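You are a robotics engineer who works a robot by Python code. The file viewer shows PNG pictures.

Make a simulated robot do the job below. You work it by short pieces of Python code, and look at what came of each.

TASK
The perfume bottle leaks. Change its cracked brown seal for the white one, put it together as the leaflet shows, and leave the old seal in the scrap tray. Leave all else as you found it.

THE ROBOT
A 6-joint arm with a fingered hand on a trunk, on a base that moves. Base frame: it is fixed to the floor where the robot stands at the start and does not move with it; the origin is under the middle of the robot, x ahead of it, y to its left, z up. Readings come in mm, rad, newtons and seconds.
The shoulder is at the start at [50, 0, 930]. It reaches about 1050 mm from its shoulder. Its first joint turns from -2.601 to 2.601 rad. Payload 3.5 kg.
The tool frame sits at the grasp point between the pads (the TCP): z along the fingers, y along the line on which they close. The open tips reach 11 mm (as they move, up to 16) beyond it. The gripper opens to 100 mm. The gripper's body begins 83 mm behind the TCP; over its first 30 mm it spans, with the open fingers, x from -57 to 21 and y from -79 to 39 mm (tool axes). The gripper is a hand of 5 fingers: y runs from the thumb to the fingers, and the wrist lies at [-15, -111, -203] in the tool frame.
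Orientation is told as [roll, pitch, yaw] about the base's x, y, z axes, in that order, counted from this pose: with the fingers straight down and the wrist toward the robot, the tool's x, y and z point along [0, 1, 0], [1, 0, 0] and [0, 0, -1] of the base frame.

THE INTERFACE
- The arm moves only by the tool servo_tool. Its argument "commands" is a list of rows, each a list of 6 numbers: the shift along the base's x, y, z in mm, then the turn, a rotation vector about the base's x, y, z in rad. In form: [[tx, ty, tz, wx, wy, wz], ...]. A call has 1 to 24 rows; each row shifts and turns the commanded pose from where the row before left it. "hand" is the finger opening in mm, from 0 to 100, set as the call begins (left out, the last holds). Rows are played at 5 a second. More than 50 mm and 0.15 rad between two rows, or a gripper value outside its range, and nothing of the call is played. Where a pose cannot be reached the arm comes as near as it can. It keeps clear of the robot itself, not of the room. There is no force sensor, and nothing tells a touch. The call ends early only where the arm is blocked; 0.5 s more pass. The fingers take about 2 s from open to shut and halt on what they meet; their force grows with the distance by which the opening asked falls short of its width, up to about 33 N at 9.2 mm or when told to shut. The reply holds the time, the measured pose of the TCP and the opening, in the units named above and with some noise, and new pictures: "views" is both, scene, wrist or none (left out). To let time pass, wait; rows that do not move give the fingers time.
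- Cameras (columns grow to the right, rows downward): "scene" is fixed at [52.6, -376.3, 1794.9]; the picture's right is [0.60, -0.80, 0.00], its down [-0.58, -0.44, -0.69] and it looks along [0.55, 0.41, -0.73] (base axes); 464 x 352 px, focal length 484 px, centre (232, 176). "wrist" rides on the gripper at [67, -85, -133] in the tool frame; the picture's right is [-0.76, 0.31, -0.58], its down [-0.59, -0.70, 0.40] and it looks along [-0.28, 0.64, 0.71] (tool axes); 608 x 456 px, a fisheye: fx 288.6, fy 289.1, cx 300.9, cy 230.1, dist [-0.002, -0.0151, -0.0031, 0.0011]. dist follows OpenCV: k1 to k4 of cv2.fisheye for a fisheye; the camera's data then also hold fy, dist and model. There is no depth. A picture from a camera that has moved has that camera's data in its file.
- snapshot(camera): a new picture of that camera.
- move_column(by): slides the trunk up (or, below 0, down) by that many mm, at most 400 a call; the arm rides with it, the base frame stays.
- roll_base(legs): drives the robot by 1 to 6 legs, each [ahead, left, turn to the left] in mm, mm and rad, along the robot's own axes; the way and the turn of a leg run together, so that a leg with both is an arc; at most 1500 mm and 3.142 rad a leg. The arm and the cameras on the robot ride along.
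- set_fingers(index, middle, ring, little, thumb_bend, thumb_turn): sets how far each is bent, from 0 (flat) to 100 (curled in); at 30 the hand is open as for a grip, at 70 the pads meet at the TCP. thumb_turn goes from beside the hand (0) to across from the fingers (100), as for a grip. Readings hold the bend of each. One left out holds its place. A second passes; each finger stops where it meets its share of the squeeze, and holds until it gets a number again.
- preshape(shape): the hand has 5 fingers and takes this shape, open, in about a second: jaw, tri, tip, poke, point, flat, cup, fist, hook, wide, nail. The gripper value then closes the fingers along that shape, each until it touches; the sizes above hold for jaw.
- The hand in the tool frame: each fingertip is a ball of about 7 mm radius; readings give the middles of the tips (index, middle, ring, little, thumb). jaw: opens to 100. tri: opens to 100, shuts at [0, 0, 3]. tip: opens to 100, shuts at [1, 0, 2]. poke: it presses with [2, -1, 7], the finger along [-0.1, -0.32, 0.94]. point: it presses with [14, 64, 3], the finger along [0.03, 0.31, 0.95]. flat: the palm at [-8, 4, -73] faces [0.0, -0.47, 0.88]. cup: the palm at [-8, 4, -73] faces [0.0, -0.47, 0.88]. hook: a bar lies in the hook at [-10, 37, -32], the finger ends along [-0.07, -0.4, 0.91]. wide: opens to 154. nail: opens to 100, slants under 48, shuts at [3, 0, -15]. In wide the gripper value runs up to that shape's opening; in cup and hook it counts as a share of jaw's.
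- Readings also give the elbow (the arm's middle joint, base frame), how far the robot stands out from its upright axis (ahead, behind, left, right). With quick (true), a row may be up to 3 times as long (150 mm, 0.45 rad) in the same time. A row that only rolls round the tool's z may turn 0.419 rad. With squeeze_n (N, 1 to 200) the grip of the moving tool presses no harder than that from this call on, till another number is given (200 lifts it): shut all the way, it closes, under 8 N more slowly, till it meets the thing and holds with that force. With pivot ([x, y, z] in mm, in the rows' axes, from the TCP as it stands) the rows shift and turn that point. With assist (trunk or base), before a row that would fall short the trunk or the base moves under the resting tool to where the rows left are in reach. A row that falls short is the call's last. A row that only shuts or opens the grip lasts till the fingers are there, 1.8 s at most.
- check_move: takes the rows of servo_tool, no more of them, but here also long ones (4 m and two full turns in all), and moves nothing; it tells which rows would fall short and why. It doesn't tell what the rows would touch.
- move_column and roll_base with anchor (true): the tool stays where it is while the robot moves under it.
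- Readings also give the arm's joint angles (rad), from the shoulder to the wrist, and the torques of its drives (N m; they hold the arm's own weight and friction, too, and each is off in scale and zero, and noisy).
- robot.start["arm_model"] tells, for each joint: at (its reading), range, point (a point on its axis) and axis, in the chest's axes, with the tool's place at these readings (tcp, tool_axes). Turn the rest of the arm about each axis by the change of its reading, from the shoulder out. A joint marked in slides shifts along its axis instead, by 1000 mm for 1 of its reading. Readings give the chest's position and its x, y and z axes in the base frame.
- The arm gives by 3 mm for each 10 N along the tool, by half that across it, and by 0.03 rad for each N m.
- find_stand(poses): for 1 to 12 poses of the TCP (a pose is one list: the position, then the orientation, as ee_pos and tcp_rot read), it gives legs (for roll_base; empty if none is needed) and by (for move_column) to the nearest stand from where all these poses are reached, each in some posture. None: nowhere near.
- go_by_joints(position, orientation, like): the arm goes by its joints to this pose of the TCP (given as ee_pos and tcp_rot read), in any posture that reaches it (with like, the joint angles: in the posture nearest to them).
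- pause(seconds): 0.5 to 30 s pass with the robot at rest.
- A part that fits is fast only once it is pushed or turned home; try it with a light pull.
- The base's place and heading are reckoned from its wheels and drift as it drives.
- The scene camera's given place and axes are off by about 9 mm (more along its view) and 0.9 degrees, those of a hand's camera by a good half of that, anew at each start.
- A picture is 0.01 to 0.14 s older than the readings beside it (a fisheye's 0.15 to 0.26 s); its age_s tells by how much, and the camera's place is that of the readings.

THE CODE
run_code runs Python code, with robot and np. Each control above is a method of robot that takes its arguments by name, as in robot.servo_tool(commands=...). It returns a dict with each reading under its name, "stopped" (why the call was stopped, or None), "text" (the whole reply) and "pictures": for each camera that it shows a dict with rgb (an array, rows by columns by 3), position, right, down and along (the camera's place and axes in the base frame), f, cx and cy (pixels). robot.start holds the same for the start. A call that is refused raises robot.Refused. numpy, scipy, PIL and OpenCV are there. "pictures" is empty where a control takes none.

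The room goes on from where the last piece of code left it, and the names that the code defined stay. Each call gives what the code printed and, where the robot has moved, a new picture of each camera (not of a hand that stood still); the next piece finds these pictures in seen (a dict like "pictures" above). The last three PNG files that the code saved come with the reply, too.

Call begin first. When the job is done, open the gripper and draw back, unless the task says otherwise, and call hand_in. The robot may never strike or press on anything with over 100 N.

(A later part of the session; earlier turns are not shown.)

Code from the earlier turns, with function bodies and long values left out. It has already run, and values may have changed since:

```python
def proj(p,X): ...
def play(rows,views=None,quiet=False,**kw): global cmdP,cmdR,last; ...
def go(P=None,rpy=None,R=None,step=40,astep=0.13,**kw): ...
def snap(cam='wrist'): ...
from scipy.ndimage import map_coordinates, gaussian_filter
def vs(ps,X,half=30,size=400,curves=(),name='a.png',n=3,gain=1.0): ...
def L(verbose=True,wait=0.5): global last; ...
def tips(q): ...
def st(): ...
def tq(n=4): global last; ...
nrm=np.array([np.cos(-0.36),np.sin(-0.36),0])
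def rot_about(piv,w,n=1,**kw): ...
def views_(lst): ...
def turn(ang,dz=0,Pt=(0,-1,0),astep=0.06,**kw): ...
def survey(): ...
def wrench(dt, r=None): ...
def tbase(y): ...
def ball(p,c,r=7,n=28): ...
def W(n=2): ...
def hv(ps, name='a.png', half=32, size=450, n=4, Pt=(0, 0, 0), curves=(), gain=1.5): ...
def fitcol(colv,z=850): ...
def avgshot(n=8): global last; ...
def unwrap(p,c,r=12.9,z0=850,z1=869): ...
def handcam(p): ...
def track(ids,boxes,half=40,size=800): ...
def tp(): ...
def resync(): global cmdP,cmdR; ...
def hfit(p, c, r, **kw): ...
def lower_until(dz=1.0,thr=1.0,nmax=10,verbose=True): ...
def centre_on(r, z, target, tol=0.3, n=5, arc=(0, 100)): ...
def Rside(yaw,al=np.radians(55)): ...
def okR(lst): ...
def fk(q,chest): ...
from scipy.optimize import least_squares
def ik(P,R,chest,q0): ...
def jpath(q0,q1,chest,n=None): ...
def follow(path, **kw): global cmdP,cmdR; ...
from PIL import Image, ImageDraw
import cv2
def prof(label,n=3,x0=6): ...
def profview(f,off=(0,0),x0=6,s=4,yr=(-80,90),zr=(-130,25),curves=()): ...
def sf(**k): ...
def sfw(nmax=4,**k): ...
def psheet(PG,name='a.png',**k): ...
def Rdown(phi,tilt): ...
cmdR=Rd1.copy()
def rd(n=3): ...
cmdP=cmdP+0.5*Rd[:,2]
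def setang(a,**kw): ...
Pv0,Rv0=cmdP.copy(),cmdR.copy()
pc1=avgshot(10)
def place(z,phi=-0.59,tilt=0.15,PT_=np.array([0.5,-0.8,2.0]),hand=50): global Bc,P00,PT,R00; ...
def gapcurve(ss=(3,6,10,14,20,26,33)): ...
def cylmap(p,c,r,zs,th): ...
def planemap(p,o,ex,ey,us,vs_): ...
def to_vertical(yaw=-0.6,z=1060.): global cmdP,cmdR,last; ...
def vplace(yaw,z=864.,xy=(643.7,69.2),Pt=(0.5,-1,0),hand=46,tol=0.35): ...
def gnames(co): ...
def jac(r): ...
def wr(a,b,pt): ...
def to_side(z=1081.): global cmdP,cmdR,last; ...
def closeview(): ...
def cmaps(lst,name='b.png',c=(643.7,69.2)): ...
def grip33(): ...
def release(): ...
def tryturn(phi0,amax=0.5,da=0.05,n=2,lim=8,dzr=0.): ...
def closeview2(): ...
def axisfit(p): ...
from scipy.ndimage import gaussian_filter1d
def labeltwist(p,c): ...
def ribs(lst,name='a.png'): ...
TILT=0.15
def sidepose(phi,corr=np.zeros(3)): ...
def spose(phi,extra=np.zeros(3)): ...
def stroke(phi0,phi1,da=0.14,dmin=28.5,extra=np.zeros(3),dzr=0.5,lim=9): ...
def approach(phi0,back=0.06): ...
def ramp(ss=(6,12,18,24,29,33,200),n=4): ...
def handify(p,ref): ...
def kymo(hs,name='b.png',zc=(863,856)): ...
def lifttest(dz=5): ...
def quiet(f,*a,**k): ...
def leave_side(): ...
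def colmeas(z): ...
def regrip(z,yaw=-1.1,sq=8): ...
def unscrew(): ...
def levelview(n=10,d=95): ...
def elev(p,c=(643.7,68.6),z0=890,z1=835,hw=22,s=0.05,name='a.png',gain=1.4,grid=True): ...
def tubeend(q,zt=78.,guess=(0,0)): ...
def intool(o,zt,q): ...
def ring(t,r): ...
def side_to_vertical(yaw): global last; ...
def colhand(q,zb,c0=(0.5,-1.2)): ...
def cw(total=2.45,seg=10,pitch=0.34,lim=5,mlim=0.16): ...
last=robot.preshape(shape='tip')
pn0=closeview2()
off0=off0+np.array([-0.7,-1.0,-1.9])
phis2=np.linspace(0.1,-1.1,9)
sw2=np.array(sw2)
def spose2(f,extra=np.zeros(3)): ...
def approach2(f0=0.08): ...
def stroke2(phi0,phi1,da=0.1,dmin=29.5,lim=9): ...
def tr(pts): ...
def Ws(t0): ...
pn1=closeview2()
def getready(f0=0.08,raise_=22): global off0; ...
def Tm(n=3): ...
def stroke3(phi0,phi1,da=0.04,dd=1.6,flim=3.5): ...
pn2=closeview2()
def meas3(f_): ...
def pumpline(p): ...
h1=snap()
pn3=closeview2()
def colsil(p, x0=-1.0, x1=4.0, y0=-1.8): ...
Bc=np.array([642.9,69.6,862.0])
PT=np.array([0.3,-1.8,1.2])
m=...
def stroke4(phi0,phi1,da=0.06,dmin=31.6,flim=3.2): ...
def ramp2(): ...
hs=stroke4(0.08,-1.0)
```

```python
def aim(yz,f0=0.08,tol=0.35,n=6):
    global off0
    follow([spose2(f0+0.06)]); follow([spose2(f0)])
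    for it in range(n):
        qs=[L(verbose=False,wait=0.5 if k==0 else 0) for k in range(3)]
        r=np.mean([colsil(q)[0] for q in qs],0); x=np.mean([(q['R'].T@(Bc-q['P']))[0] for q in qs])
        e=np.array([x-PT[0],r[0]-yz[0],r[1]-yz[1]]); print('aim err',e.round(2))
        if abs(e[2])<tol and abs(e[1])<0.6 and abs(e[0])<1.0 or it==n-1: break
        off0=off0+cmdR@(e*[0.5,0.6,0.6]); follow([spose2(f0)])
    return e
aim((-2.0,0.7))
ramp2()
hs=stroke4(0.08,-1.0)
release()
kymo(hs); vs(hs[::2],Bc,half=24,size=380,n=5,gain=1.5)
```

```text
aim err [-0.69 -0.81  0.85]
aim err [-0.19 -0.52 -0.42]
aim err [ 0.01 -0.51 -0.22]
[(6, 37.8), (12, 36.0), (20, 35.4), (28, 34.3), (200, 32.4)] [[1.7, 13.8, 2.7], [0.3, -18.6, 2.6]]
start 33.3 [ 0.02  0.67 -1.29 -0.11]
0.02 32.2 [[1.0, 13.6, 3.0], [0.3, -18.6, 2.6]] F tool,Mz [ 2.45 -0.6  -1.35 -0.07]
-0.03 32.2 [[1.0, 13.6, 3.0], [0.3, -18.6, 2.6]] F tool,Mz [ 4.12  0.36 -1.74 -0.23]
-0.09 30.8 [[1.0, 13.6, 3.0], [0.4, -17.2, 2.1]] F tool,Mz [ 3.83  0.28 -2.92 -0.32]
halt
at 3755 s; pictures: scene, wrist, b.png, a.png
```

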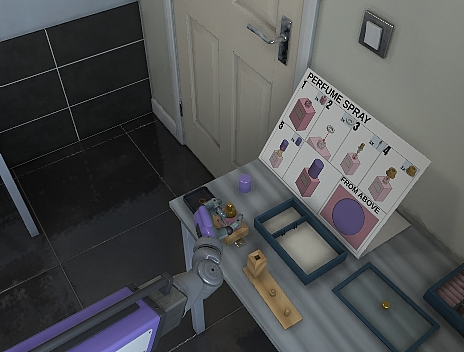

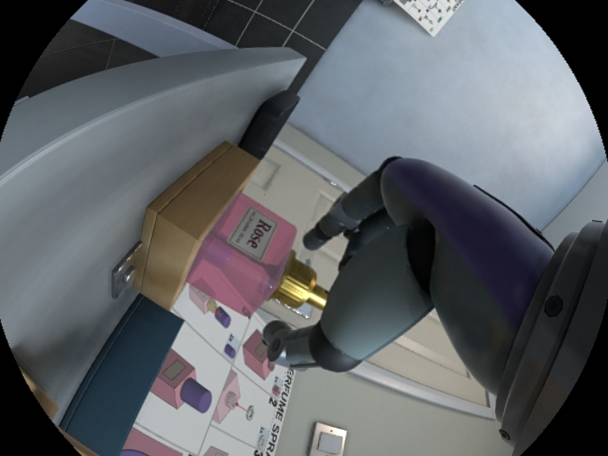

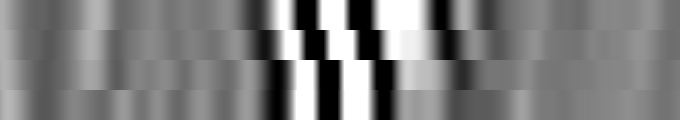

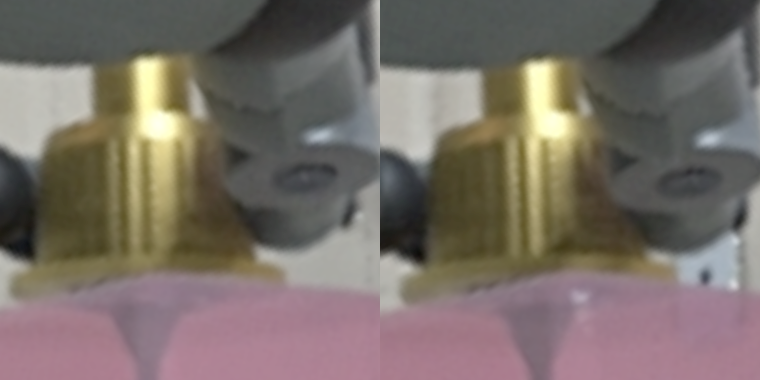

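```python
aim((-1.8,2.1))
ramp2()
hs=stroke4(0.08,-1.0)
release()
kymo(hs); vs(hs[::2],Bc,half=24,size=380,n=5,gain=1.5)
```

```text
aim err [-0.18 -1.93 -1.27]
aim err [-1.02 -1.34 -0.24]
aim err [ 0.3   0.13 -0.16]
[(6, 38.0), (12, 36.2), (20, 34.2), (28, 35.4), (200, 35.0)] [[1.8, 16.7, 3.0], [-0.2, -18.2, 2.0]]
start 34.8 [ 0.85  0.69  1.12 -0.06]
0.02 34.6 [[0.1, 17.4, 3.1], [-0.2, -17.2, 1.8]] F tool,Mz [ 0.97  0.1   1.29 -0.13]
-0.03 34.4 [[-0.0, 17.2, 3.2], [-0.2, -17.2, 1.8]] F tool,Mz [ 2.2   0.46  2.82 -0.22]
-0.09 34.1 [[-0.2, 16.9, 3.2], [-0.2, -17.2, 1.8]] F tool,Mz [ 1.72 -0.57  1.93 -0.17]
-0.15 34.1 [[-0.2, 16.9, 3.2], [-0.2, -17.2, 1.8]] F tool,Mz [ 2.5  -1.96  2.43 -0.06]
-0.2 34.1 [[-0.2, 16.9, 3.2], [-0.2, -17.2, 1.8]] F tool,Mz [ 3.22  0.07  2.45 -0.49]
-0.26 34.1 [[-0.2, 16.9, 3.2], [-0.2, -17.2, 1.8]] F tool,Mz [ 2.85  0.32  2.08 -0.52]
-0.32 34.1 [[-0.2, 16.9, 3.2], [-0.2, -17.2, 1.8]] F tool,Mz [ 3.   -0.75  2.05 -0.57]
-0.37 20.3 [[1.3, 8.2, 2.2], [-0.9, -11.9, 0.8]] F tool,Mz [ 1.77 -3.69 11.57 -0.28]
halt
at 3781 s; pictures: scene, wrist, b.png, a.png
```

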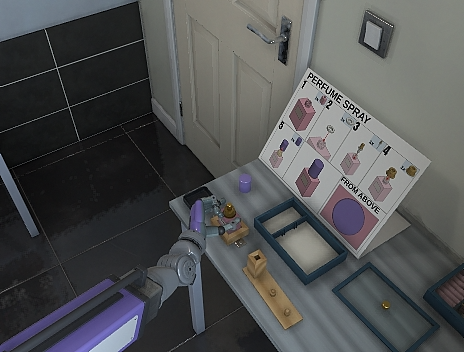

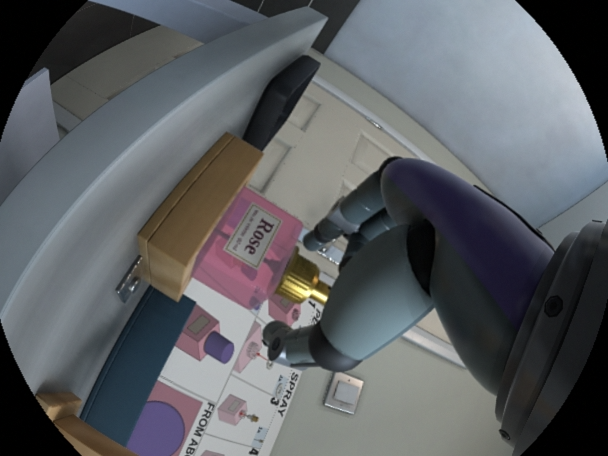

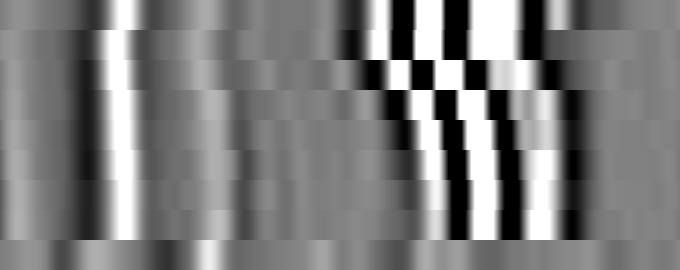

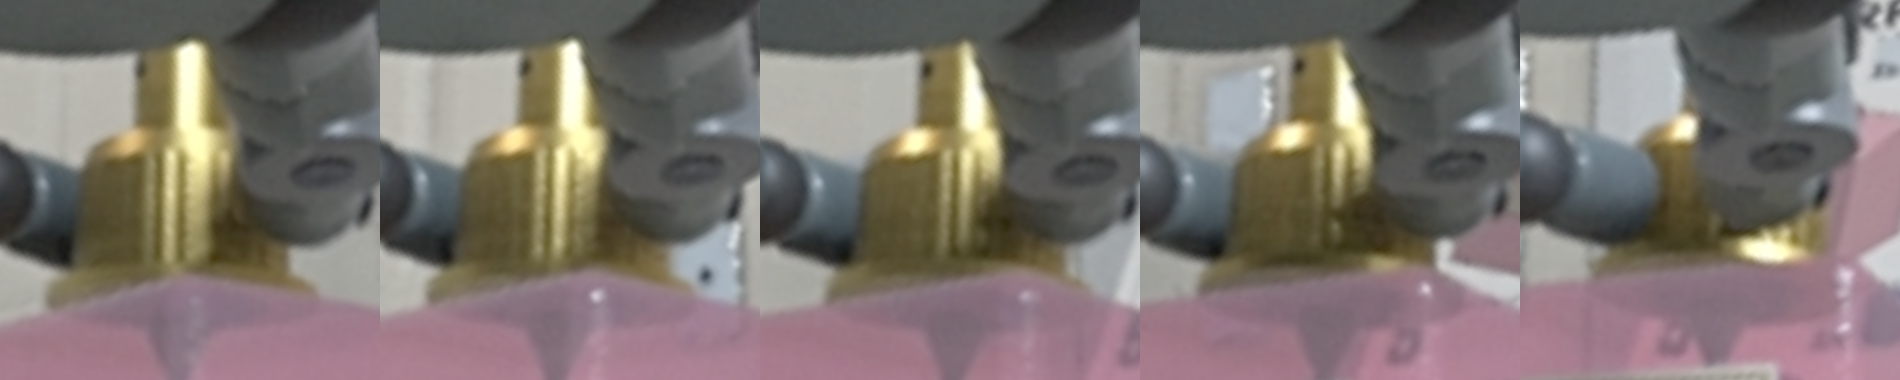

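```python
go(cmdP+[0,0,55],R=cmdR,quiet=True,step=15)
q=L(verbose=False); print('offset',(cmdP-q['P']).round(1))
pn4=closeview2()
vs([pc1,pn3,pn4],[643.3,69,860],half=32,size=600,n=3,gain=1.5)
ribs([pc1,pn0,pn1,pn2,pn3,pn4],name='b.png'); print(cmdP,last['ee_pos'])
```

```text
offset [-0.  -0.3 -3. ]
servo it 2 err [-0.73 -0.08  0.23] ang mrad [-6.66  3.58 -2.27] TCP [729.9   62.13 939.81]
noise 1.2808955768260888
loc n 431 d [ 1.02  0.34 -2.43] TCP [729.94  62.22 939.63] rpy(mrad) [-1417.6    -6.9   981.3] sd [0.14 0.18 0.29]
1 [643.63  68.79] twist [  3.24 835.  ] N 29 [np.float64(-1.86), np.float64(-2.08), np.float64(-4.24)]
2 [642.93  68.68] twist [  0.29 835.  ] N 36 [np.float64(5.87), np.float64(4.13), np.float64(3.15)]
3 [643.97  68.88] twist [  1.92 834.8 ] N 26 [np.float64(-1.3), np.float64(-2.32), np.float64(-2.74)]
4 [643.28  69.1 ] twist [  1.21 834.9 ] N 26 [np.float64(-1.15), np.float64(-1.97), np.float64(-2.56)]
5 [642.7   70.07] twist [  2.23 834.9 ] N 27 [np.float64(0.18), np.float64(-0.95), np.float64(-1.66)]
6 [641.95  68.87] twist [  2.7 835.1] N 27 [np.float64(-3.8), np.float64(-4.84), np.float64(4.36)]
[729.59  62.25 938.41] [728.5, 62.3, 941.4]
at 3793 s; pictures: scene, wrist, a.png, b.png
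```

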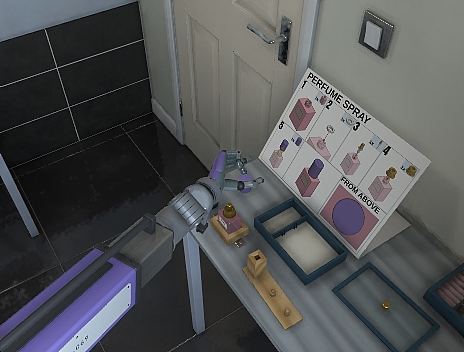

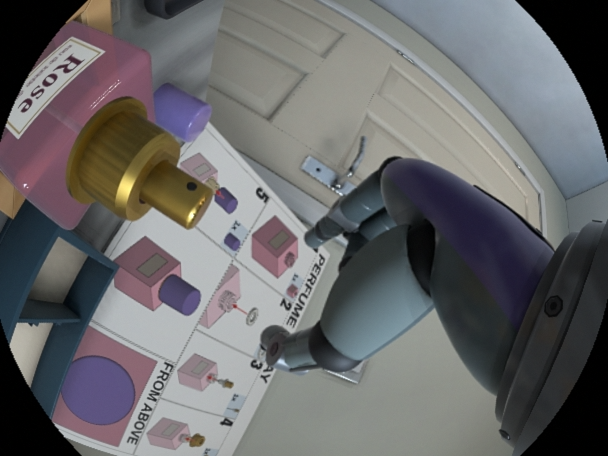

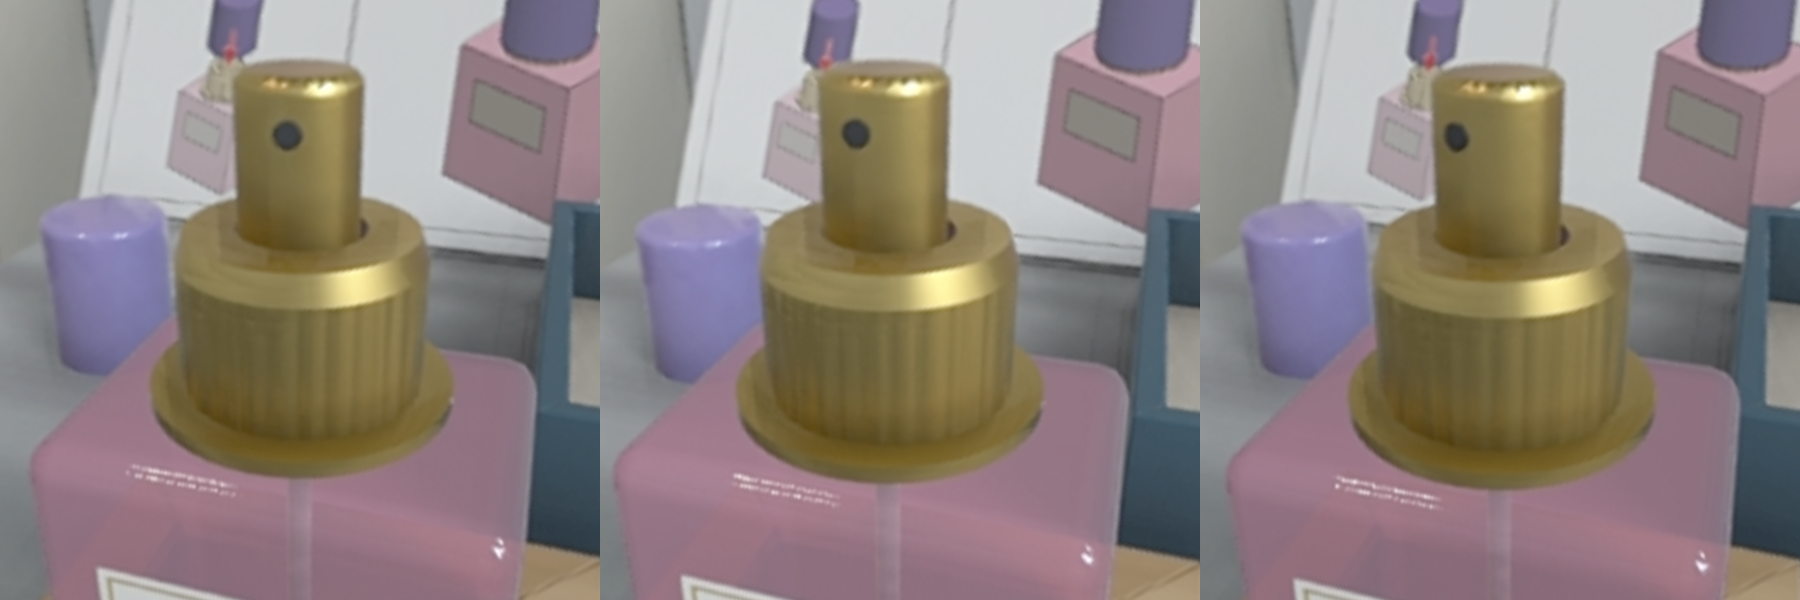

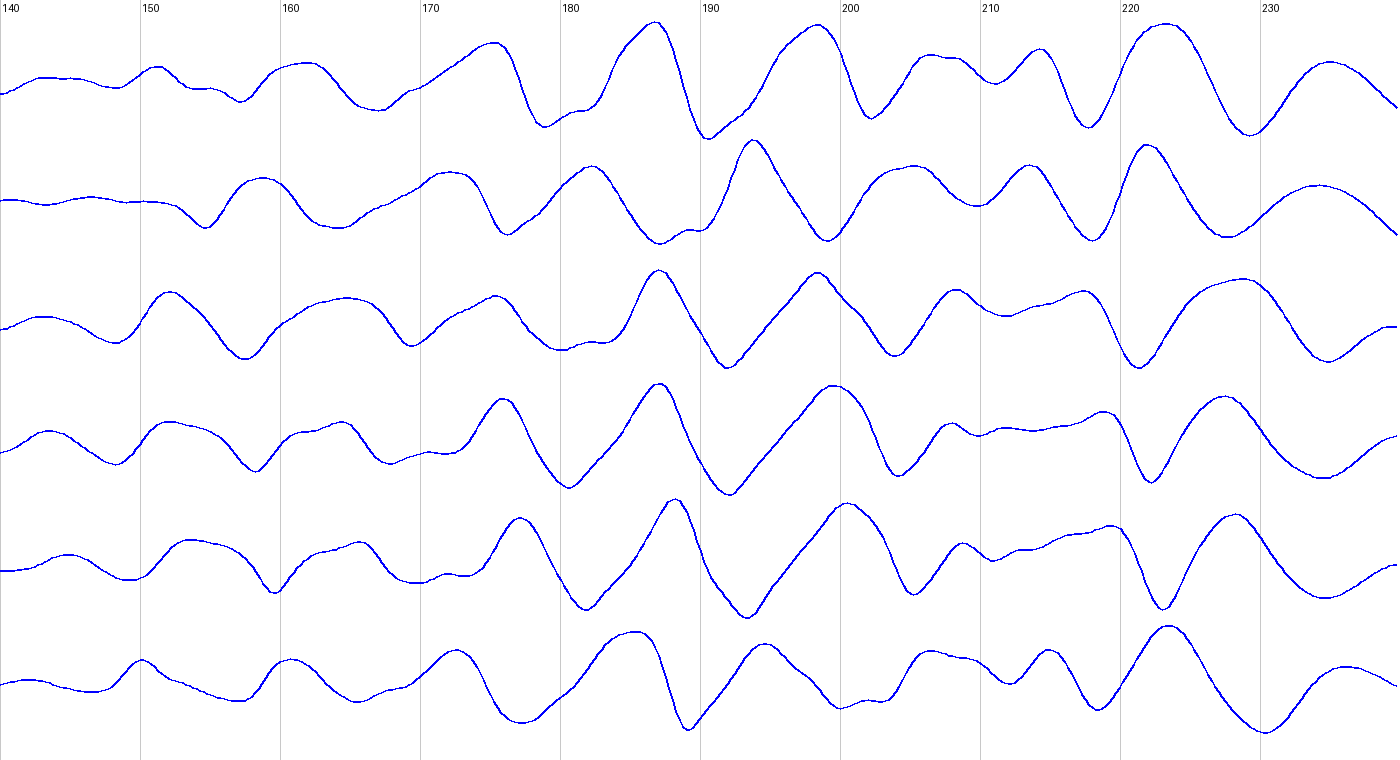

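```python
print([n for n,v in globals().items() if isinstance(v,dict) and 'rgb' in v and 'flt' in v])
# rectify all close views to one virtual camera, then register small patches
def rect(p,size=900,half=32):
    X=np.array([643.3,69,858.]); cp=np.array(pc1['position']); dv=X-cp; D=np.linalg.norm(dv); dv/=D
    ex=np.cross(dv,[0,0,1.]); ex/=np.linalg.norm(ex); ey=np.cross(dv,ex)
    g=np.linspace(-half,half,size)
    U,V=np.meshgrid(g,g); dirs=(dv*D+U[...,None]*ex+V[...,None]*ey).reshape(-1,3)
    uv=proj(p,np.array(p['position'])+dirs).reshape(size,size,2).astype(np.float32)
    return cv2.remap(p['flt'].astype(np.float32),uv[...,0],uv[...,1],cv2.INTER_CUBIC),D,dv
RR=[rect(p) for p in (pc1,pn0,pn1,pn2,pn3,pn4)]; print(RR[0][1:],[np.round(p['position'],1) for p in (pc1,pn0,pn1,pn2,pn3,pn4)])
Image.fromarray(np.clip(np.hstack([RR[0][0],RR[-1][0]])*1.5,0,255).astype(np.uint8)).save('a.png')
```

```text
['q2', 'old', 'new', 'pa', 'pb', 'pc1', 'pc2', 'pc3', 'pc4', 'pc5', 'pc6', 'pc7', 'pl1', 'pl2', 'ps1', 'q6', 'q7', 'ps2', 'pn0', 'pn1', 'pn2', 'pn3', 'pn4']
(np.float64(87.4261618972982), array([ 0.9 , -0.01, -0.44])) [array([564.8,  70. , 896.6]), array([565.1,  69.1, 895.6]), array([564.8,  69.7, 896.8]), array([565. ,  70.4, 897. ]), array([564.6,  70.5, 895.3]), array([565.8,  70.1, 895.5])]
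at 3793 s; pictures: a.png
```

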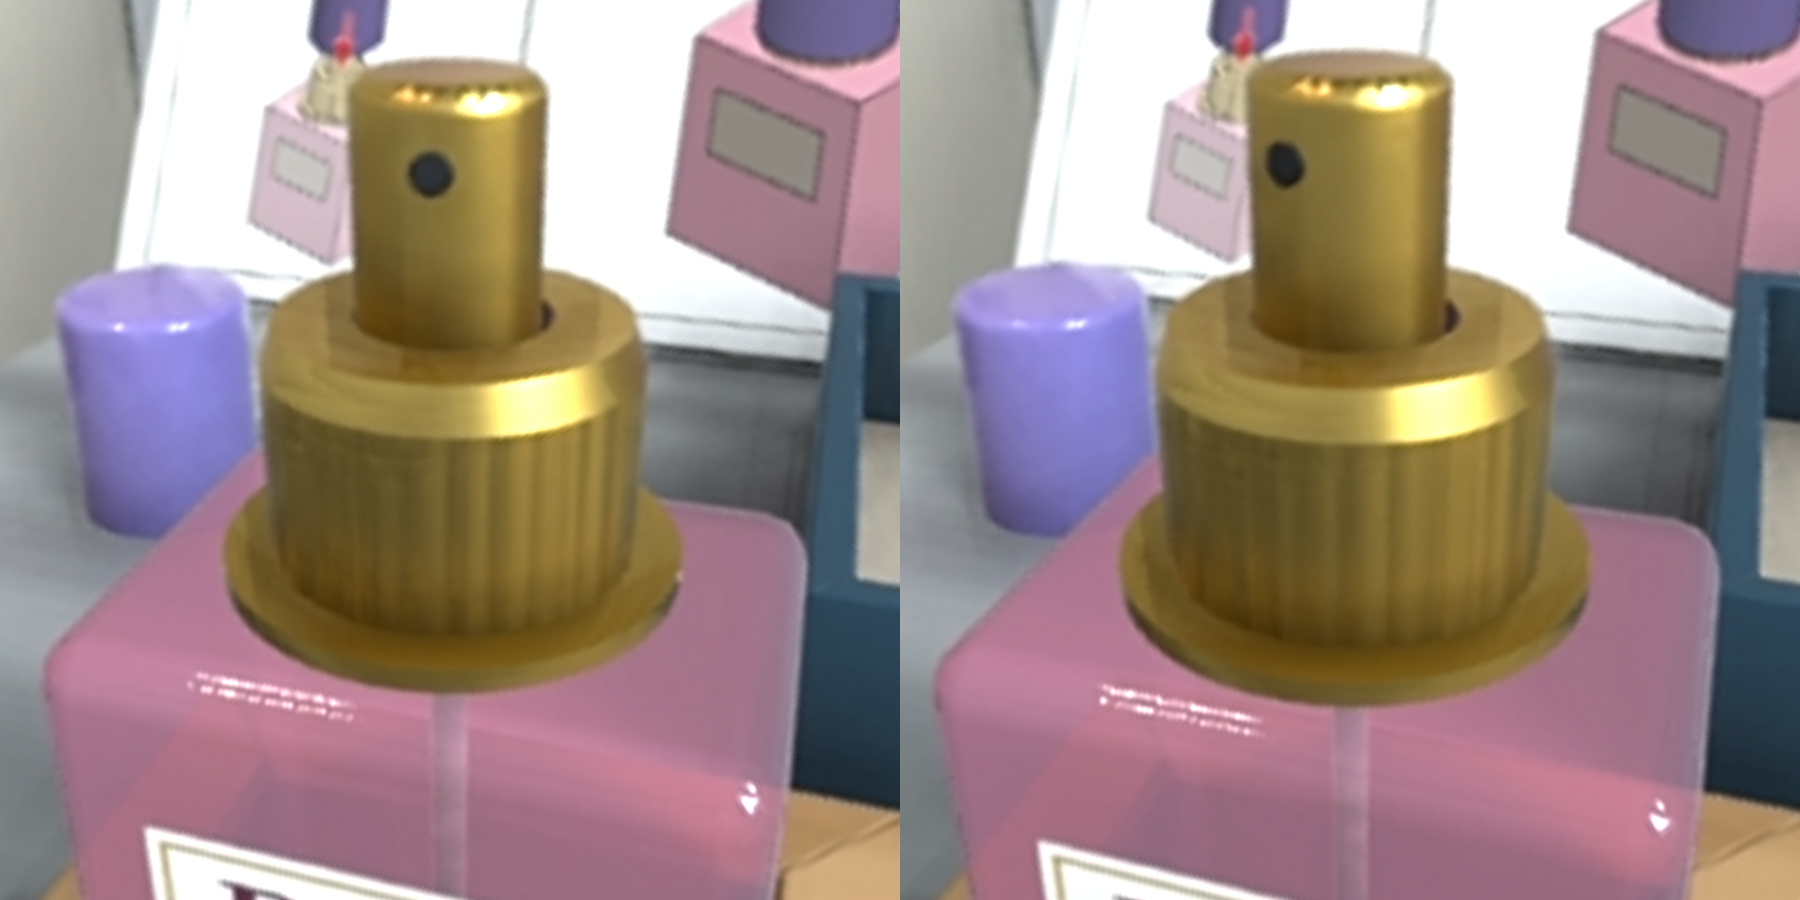

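```python
Xr=np.array([643.3,69,858.]); cpr=np.array(pc1['position']); dvr=Xr-cpr; Dr=np.linalg.norm(dvr); dvr/=Dr
exr=np.cross(dvr,[0,0,1.]); exr/=np.linalg.norm(exr); eyr=np.cross(dvr,exr); sc=64/899
def rray(x,y): return dvr*Dr+(x*sc-32)*exr+(y*sc-32)*eyr
def rproj(X):
    d=X-cpr; t=Dr/(d@dvr); return np.array([(d@exr*t+32)/sc,(d@eyr*t+32)/sc])
Cc=np.array([643.6,68.8,0])
def on_z(x,y,z): d=rray(x,y); return cpr+d*(z-cpr[2])/d[2]
def on_front(x,y,o): d=rray(x,y); return cpr+d*((Cc-o*nrm-cpr)@nrm)/(d@nrm)
def on_axis(x,y): d=rray(x,y); h=dvr*[1,1,0]; return cpr+d*((Cc-cpr)@h)/(d@h)
EP=[]
def seg(a,b,n,f,kind):
    a=np.array(a,float);b=np.array(b,float);t=(b-a)/np.linalg.norm(b-a)
    for s in np.linspace(0,1,n):
        p=a+(b-a)*s; EP.append((p,t,f(*p),kind))
seg((75,628),(225,478),6,lambda x,y:on_z(x,y,847.3),'b'); seg((695,505),(755,513),4,lambda x,y:on_z(x,y,847.3),'b')
seg((803,610),(790,760),4,lambda x,y:on_front(x,y,16),'b'); seg((52,720),(68,830),4,lambda x,y:on_front(x,y,17),'b')
seg((190,835),(400,879),6,lambda x,y:on_front(x,y,19),'b')
for a in np.radians(np.arange(-70,71,10)):
    X=Cc+[0,0,848.9]+16.9*np.array([-np.cos(a),np.sin(a),0]); X2=Cc+[0,0,848.9]+16.9*np.array([-np.cos(a+.01),np.sin(a+.01),0])
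    p=rproj(X); t=rproj(X2)-p; EP.append((p,t/np.linalg.norm(t),X,'c'))
for a in np.radians([-115,-100,100,115]):
    X=Cc+[0,0,850.2]+16.9*np.array([-np.cos(a),np.sin(a),0]); X2=Cc+[0,0,850.2]+16.9*np.array([-np.cos(a+.01),np.sin(a+.01),0])
    p=rproj(X); t=rproj(X2)-p; EP.append((p,t/np.linalg.norm(t),X,'c'))
seg((420,58),(490,58),4,lambda x,y:on_axis(x,y)+[3,0,-0.5],'p')
im=Image.fromarray(np.clip(RR[0][0]*1.5,0,255).astype(np.uint8)); D=ImageDraw.Draw(im)
for p,t,X,k in EP: D.line([*(p-8*t),*(p+8*t)],fill=(0,255,0),width=2)
im.save('a.png')
def prof2(img,p,t,s):
    n=np.array([-t[1],t[0]]); P=p+s[:,None,None]*n+np.linspace(-10,10,9)[None,:,None]*t
    v=np.stack([map_coordinates(img[...,c],[P[...,1],P[...,0]],order=1,mode='nearest').mean(1) for c in range(3)],1)
    return np.gradient(gaussian_filter1d(np.log(v+5),6,axis=0),axis=0)
def dzfit(img,ref=RR[0][0]):
    s=np.arange(-45,45.01,0.25); mid=np.abs(s)<=12; A=[];b=[]
    for p,t,X,k in EP:
        g0=prof2(ref,p,t,s); g1=prof2(img,p,t,s); n=np.array([-t[1],t[0]])
        j0=np.where(mid)[0][np.argmax(np.linalg.norm(g0[mid],axis=1))]; w=np.exp(-0.5*((s-s[j0])/4)**2)[:,None]*g0
        cc=np.array([(w*np.roll(g1,-j,0)).sum() for j in range(-110,111)]); c0=np.array([(w*np.roll(g0,-j,0)).sum() for j in range(-110,111)])
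        sh=(np.argmax(cc)-np.argmax(c0))*0.25
        J=lambda d:(rproj(X+np.array(d)*0.1)-rproj(X))@n/0.1
        r=X-Cc; row=[J([1,0,0]),J([0,1,0]),J([0,0,1]),J([-r[1],r[0],0])*0.01745*(k=='b'),J([0,0,1])*(k=='c'),J([0,0,1])*(k=='p')]
        A.append(row); b.append(sh)
    A=np.array(A);b=np.array(b); s_=least_squares(lambda x:A@x-b,np.linalg.lstsq(A,b,rcond=None)[0],loss='soft_l1',f_scale=0.5)
    return s_.x,np.median(np.abs(s_.fun))
for nme in ('pc2','pc3','pc4','pc5','pc6','pc7','pn0','pn1','pn2','pn3','pn4'):
    x,m=dzfit(rect(globals()[nme])[0]); print(nme,np.round(x,3),round(m,2))
```

```text
pc2 [-0.94  0.86  0.99 -0.1   0.13  0.02] 0.44
pc3 [-0.64  0.29 -0.08 -0.42  0.09  0.01] 0.38
pc4 [-1.01  0.12 -0.78  0.49  0.07  0.03] 0.53
pc5 [-0.8  -0.01  0.61  0.64  0.36  0.17] 0.5
pc6 [-0.38 -0.39  1.63  1.    0.91 -2.35] 1.25
pc7 [-0.37 -0.27  0.09  0.6   2.21  0.37] 0.79
pn0 [-1.07  0.64  0.87 -1.15  0.13 -0.09] 0.76
pn1 [-0.2   0.38  0.11 -0.07  0.13  0.09] 0.45
pn2 [-1.16 -0.14 -0.01 -1.28  0.06  0.04] 0.5
pn3 [-0.8   0.73  1.27 -0.12  0.13  0.07] 0.49
pn4 [-2.43 -0.1   0.83 -0.52  0.01  0.03] 0.4
at 3793 s; pictures: a.png
```

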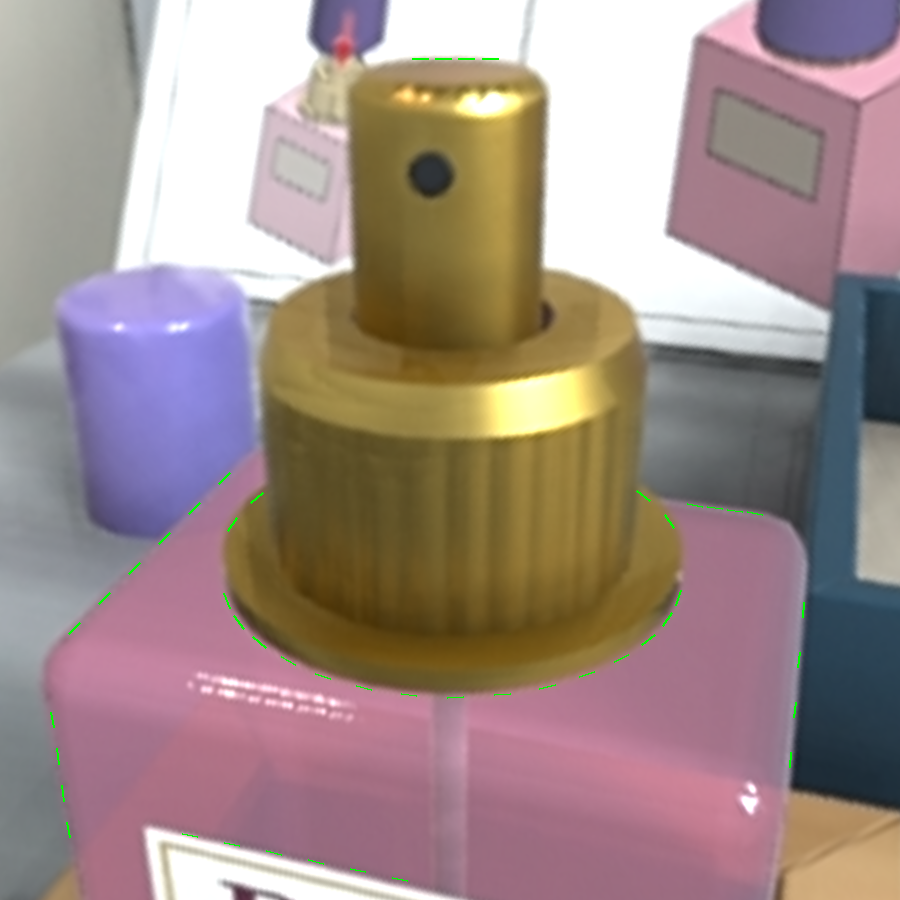

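```python
Bc=np.array([642.7,69.0,862.0]); PT=np.array([0.3,-1.8,2.3])
getready()
aim((-1.8,1.4))
ramp2()
hs=stroke4(0.08,-0.34,da=0.045,flim=3.0)
release()
kymo(hs); vs(hs[::2],Bc,half=24,size=380,n=5,gain=1.5)
```

```text
offset [ 0.8  0.6 -1.8]
collar in tool [1.08 1.75 2.92] want [ 0.3 -1.8  2.3]
collar in tool [ 0.88 -0.11  2.96] want [ 0.3 -1.8  2.3]
collar in tool [-0.37 -2.    2.5 ] want [ 0.3 -1.8  2.3]
aim err [-0.55 -1.35 -0.55]
aim err [-0.45 -1.47 -0.82]
aim err [-0.92 -0.16 -0.32]
[(6, 37.5), (12, 37.3), (20, 35.3), (28, 34.1), (200, 34.5)] [[1.7, 16.4, 3.5], [0.9, -18.1, 2.0]]
start 34.5 [-2.97  2.23 -0.41 -0.12]
0.04 34.5 [[1.7, 16.4, 3.5], [0.9, -18.1, 2.0]] F tool,Mz [-0.25  1.74 -1.09 -0.18]
-0.0 35.1 [[1.7, 16.4, 3.5], [0.6, -18.7, 2.9]] F tool,Mz [-0.7   1.87 -0.46 -0.26]
-0.05 35.1 [[1.7, 16.4, 3.5], [0.6, -18.7, 2.9]] F tool,Mz [-0.07  1.14 -1.07 -0.32]
-0.09 35.4 [[1.7, 16.4, 3.5], [0.4, -19.0, 2.8]] F tool,Mz [-0.32  0.6  -1.03 -0.08]
-0.13 35.7 [[1.7, 16.4, 3.5], [0.1, -19.3, 2.7]] F tool,Mz [ 1.57  2.1  -1.87 -0.56]
-0.17 20.1 [[1.9, 7.9, 2.2], [3.2, -12.2, 1.5]] F tool,Mz [ 1.27  1.6   7.13 -0.1 ]
halt
at 3831 s; pictures: scene, wrist, b.png, a.png
```

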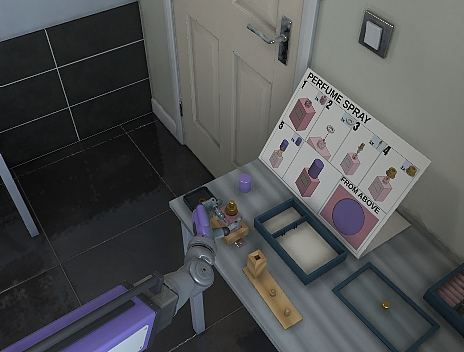

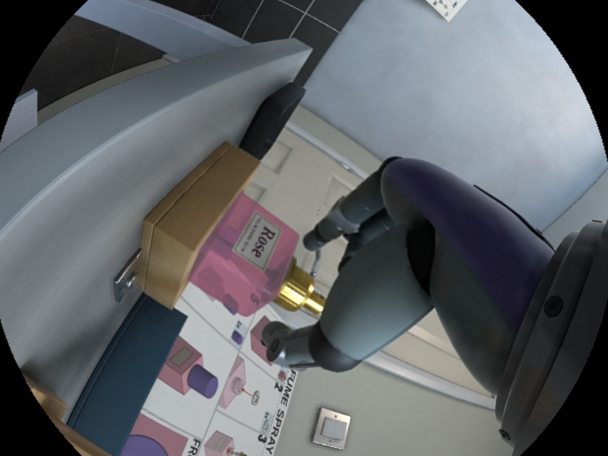

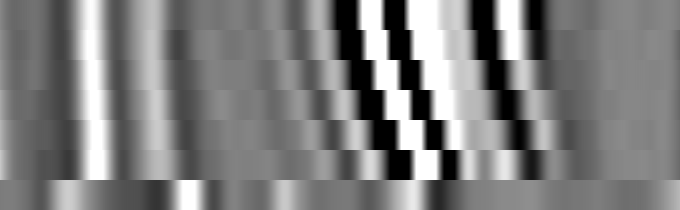

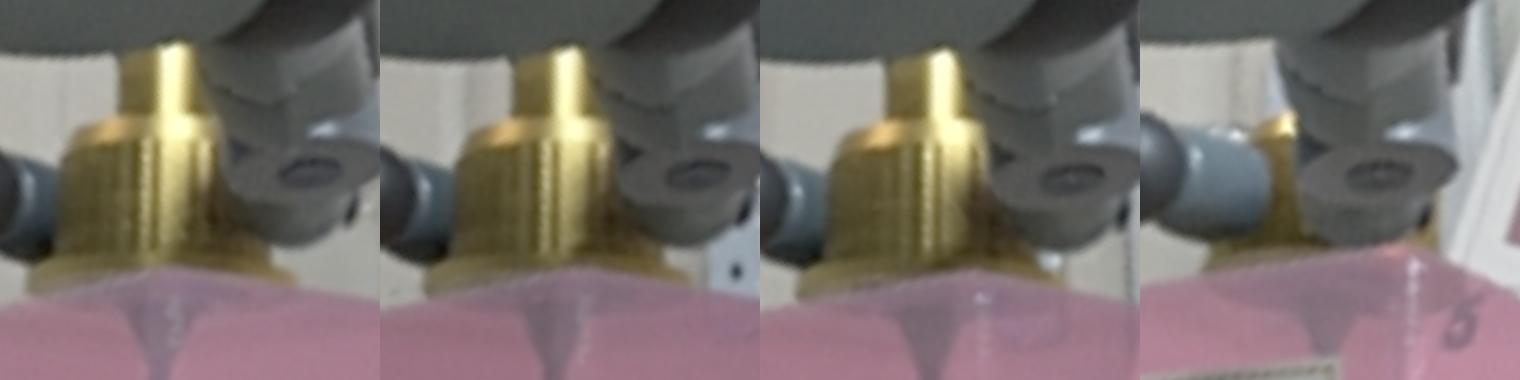

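```python
go(cmdP+[0,0,55],R=cmdR,quiet=True,step=15)
q=L(verbose=False); print('offset',(cmdP-q['P']).round(1))
pn5=closeview2()
vs([pc1,pn4,pn5],[643.3,69,860],half=32,size=600,n=3,gain=1.5)
ribs([pc1,pn4,pn5],name='b.png'); print(dzfit(rect(pn5)[0]))
```

```text
offset [-0.8  0.6 -1.7]
servo it 2 err [-0.42  0.04 -0.37] ang mrad [ 8.73 -2.94  0.71] TCP [729.58  62.01 940.41]
noise 1.9895165237473873
loc n 440 d [ 0.78 -0.04 -0.62] TCP [729.53  61.96 940.53] rpy(mrad) [-1419.5     9.5   978.9] sd [0.15 0.26 0.31]
1 [643.63  68.79] twist [  3.24 835.  ] N 29 [np.float64(-1.86), np.float64(-2.08), np.float64(-4.24)]
2 [641.95  68.87] twist [  2.7 835.1] N 27 [np.float64(-3.8), np.float64(-4.84), np.float64(4.36)]
3 [642.21  68.51] twist [-12.91 833.6 ] N 30 [np.float64(-4.18), np.float64(-3.87), np.float64(3.94)]
(array([-0.48,  0.3 ,  2.  , -2.43, -0.12, -0.24]), np.float64(6.239429143034263))
at 3843 s; pictures: scene, wrist, a.png, b.png
```

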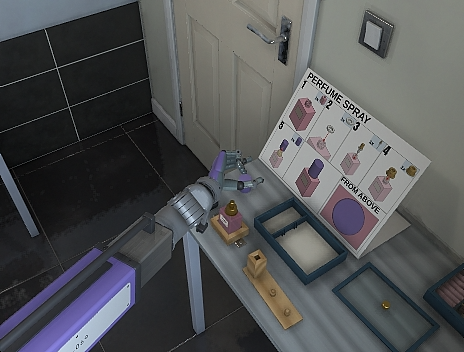

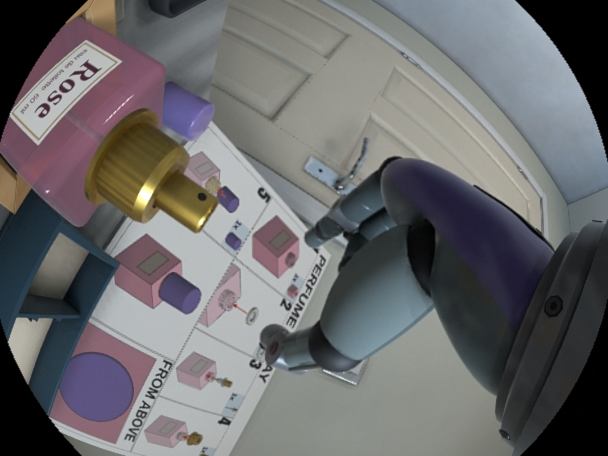

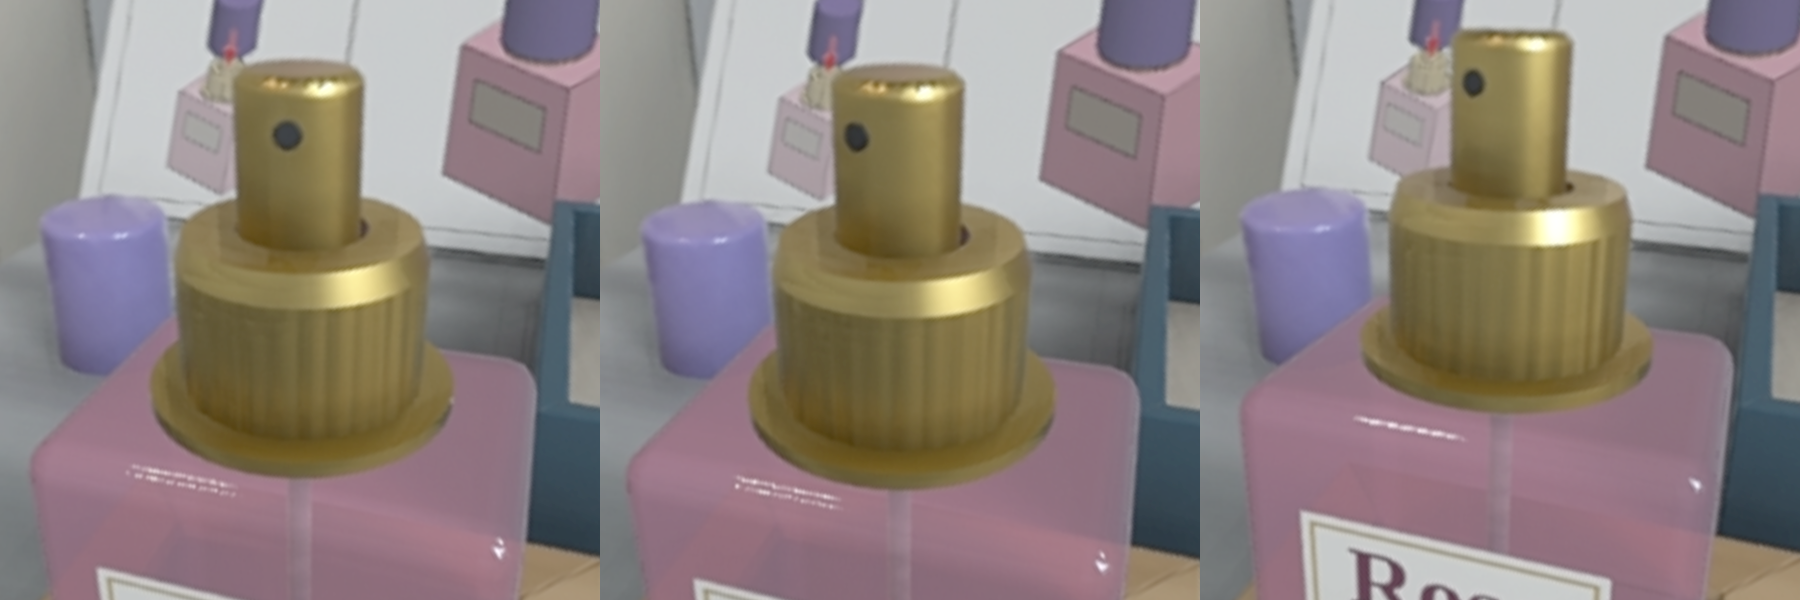

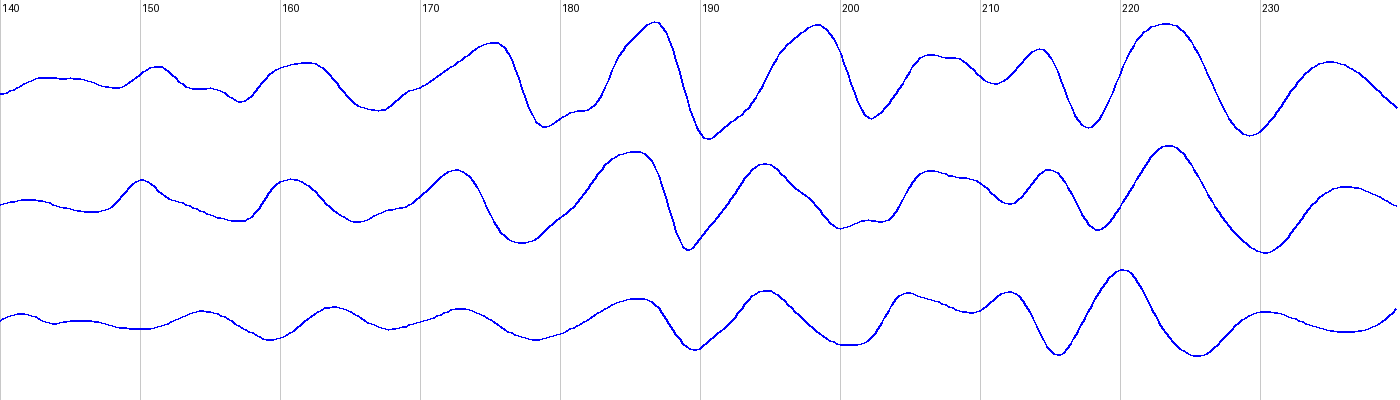

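```python
go(Pv0+[0,0,18],R=Rv0,quiet=True,astep=0.08,hand=56); v1=L(); print('offset',(cmdP-v1['P']).round(1))
Bc=np.array([649.6,67.8,864.3]); PT=np.array([0.3,-1.8,2.3]); f=-0.3
R_=Rdown(f,TILT); P_=Bc-R_@PT+(cmdP-v1['P'])
go(P_+[0,0,50],R=R_,quiet=True,astep=0.1,hand=56); go(P_+[0,0,2],R=R_,quiet=True,step=10)
for i in range(3):
    qs=[L(verbose=False) for k in range(2)]
    e=np.mean([Bc-(q['P']+q['R']@PT) for q in qs],0); print(e,colsil(qs[-1])[0].round(2))
    if np.linalg.norm(e)<0.8: break
    go(cmdP+0.7*e,R=cmdR,quiet=True)
vs(qs[-1:],[645,68,845],half=45,size=600,gain=1.6)
```

```text
loc n 494 d [ 0.05 -0.78 -1.85] TCP [643.09  70.   943.57] rpy(mrad) [-1415.4    -0.3   988.3] sd [0.18 0.29 0.32]
offset [-0.3  0.7 -3.9]
[ 0.66 -0.14 -0.38] [14.5  23.67  1.58 22.32]
at 3848 s; pictures: scene, wrist, a.png
```

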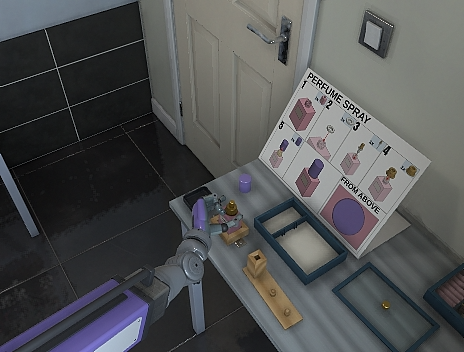

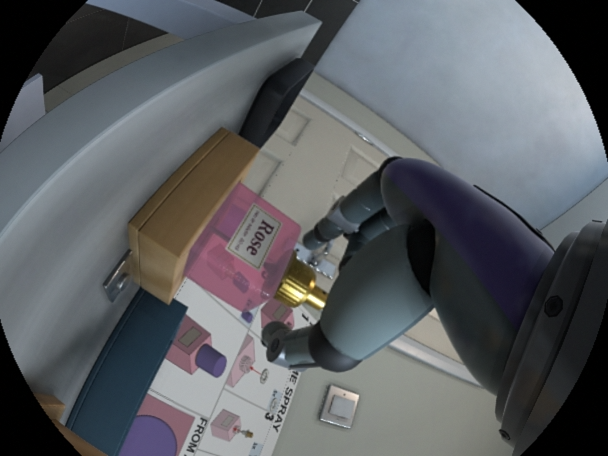

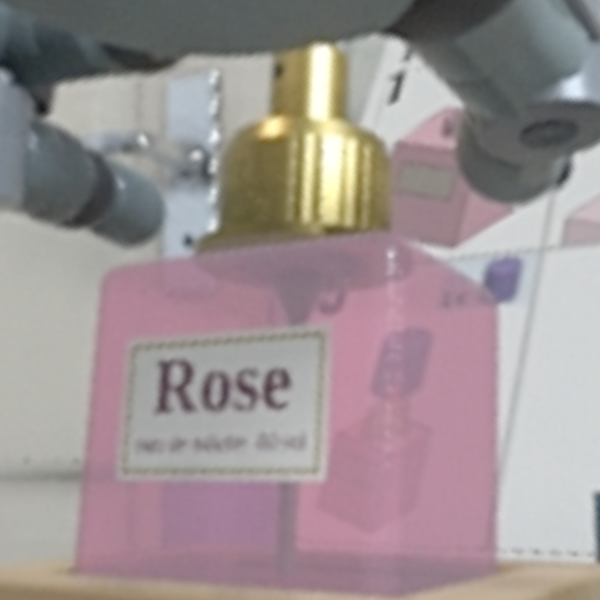

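```python
ramp((5,7)); t0=tq(4); hs=[snap()]
for i in range(5):
    go(cmdP+np.array([-6.3,1.0,-2.5])/5,R=cmdR,quiet=True); w=Ws(t0); print(w.round(2),np.array(last['fingertips'])[[0,4]].tolist()); hs.append(snap())
    if np.linalg.norm(w[:3])>6: break
play([[0]*6]*6,quiet=True,hand=56); hs.append(snap())
go(cmdP+[0,0,55],R=cmdR,quiet=True,step=15)
q=resync()
pn6=closeview2()
vs([pc1,pn4,pn6],[643.3,69,860],half=32,size=600,n=3,gain=1.5)
ribs([pc1,pn4,pn6],name='b.png'); print(dzfit(rect(pn6)[0]))
```

```text
[(5, 37.5, 20.8), (7, 35.9, 25.1)] [[-0.1, 16.0, 2.9], [0.4, -19.9, 3.2]]
[ 0.19  0.07  0.67 -0.04  0.06 -0.08] [[-0.1, 16.0, 2.9], [0.8, -19.7, 3.1]]
[-0.17 -0.18  1.33  0.    0.25  0.22] [[-0.1, 16.0, 2.9], [0.8, -19.7, 3.1]]
[-0.44  0.59 -0.13  0.02 -0.2  -0.14] [[-0.1, 16.0, 2.9], [0.8, -19.7, 3.1]]
[-0.04 -0.05 -0.66  0.04 -0.07  0.09] [[-0.1, 16.0, 2.9], [0.8, -19.7, 3.1]]
[-0.79  1.07 -2.24  0.01 -0.26 -0.18] [[-0.1, 16.0, 2.9], [0.0, -19.8, 3.1]]
servo it 2 err [ 0.08  0.32 -0.35] ang mrad [-2.05  4.13  3.79] TCP [729.09  61.73 940.4 ]
noise 1.7267527201649986
loc n 436 d [ 0.19  0.15 -1.86] TCP [729.07  61.77 940.5 ] rpy(mrad) [-1419.6    -3.3   975.8] sd [0.13 0.1  0.22]
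1 [643.63  68.79] twist [  3.24 835.  ] N 29 [np.float64(-1.86), np.float64(-2.08), np.float64(-4.24)]
2 [641.95  68.87] twist [  2.7 835.1] N 27 [np.float64(-3.8), np.float64(-4.84), np.float64(4.36)]
3 [643.42  69.14] twist [  3.65 835.  ] N 27 [np.float64(-2.81), np.float64(-3.7), np.float64(-4.62)]
(array([-0.58, -0.04,  0.39,  0.37,  0.02,  0.09]), np.float64(0.32519682531721106))
at 3884 s; pictures: scene, wrist, a.png, b.png
```

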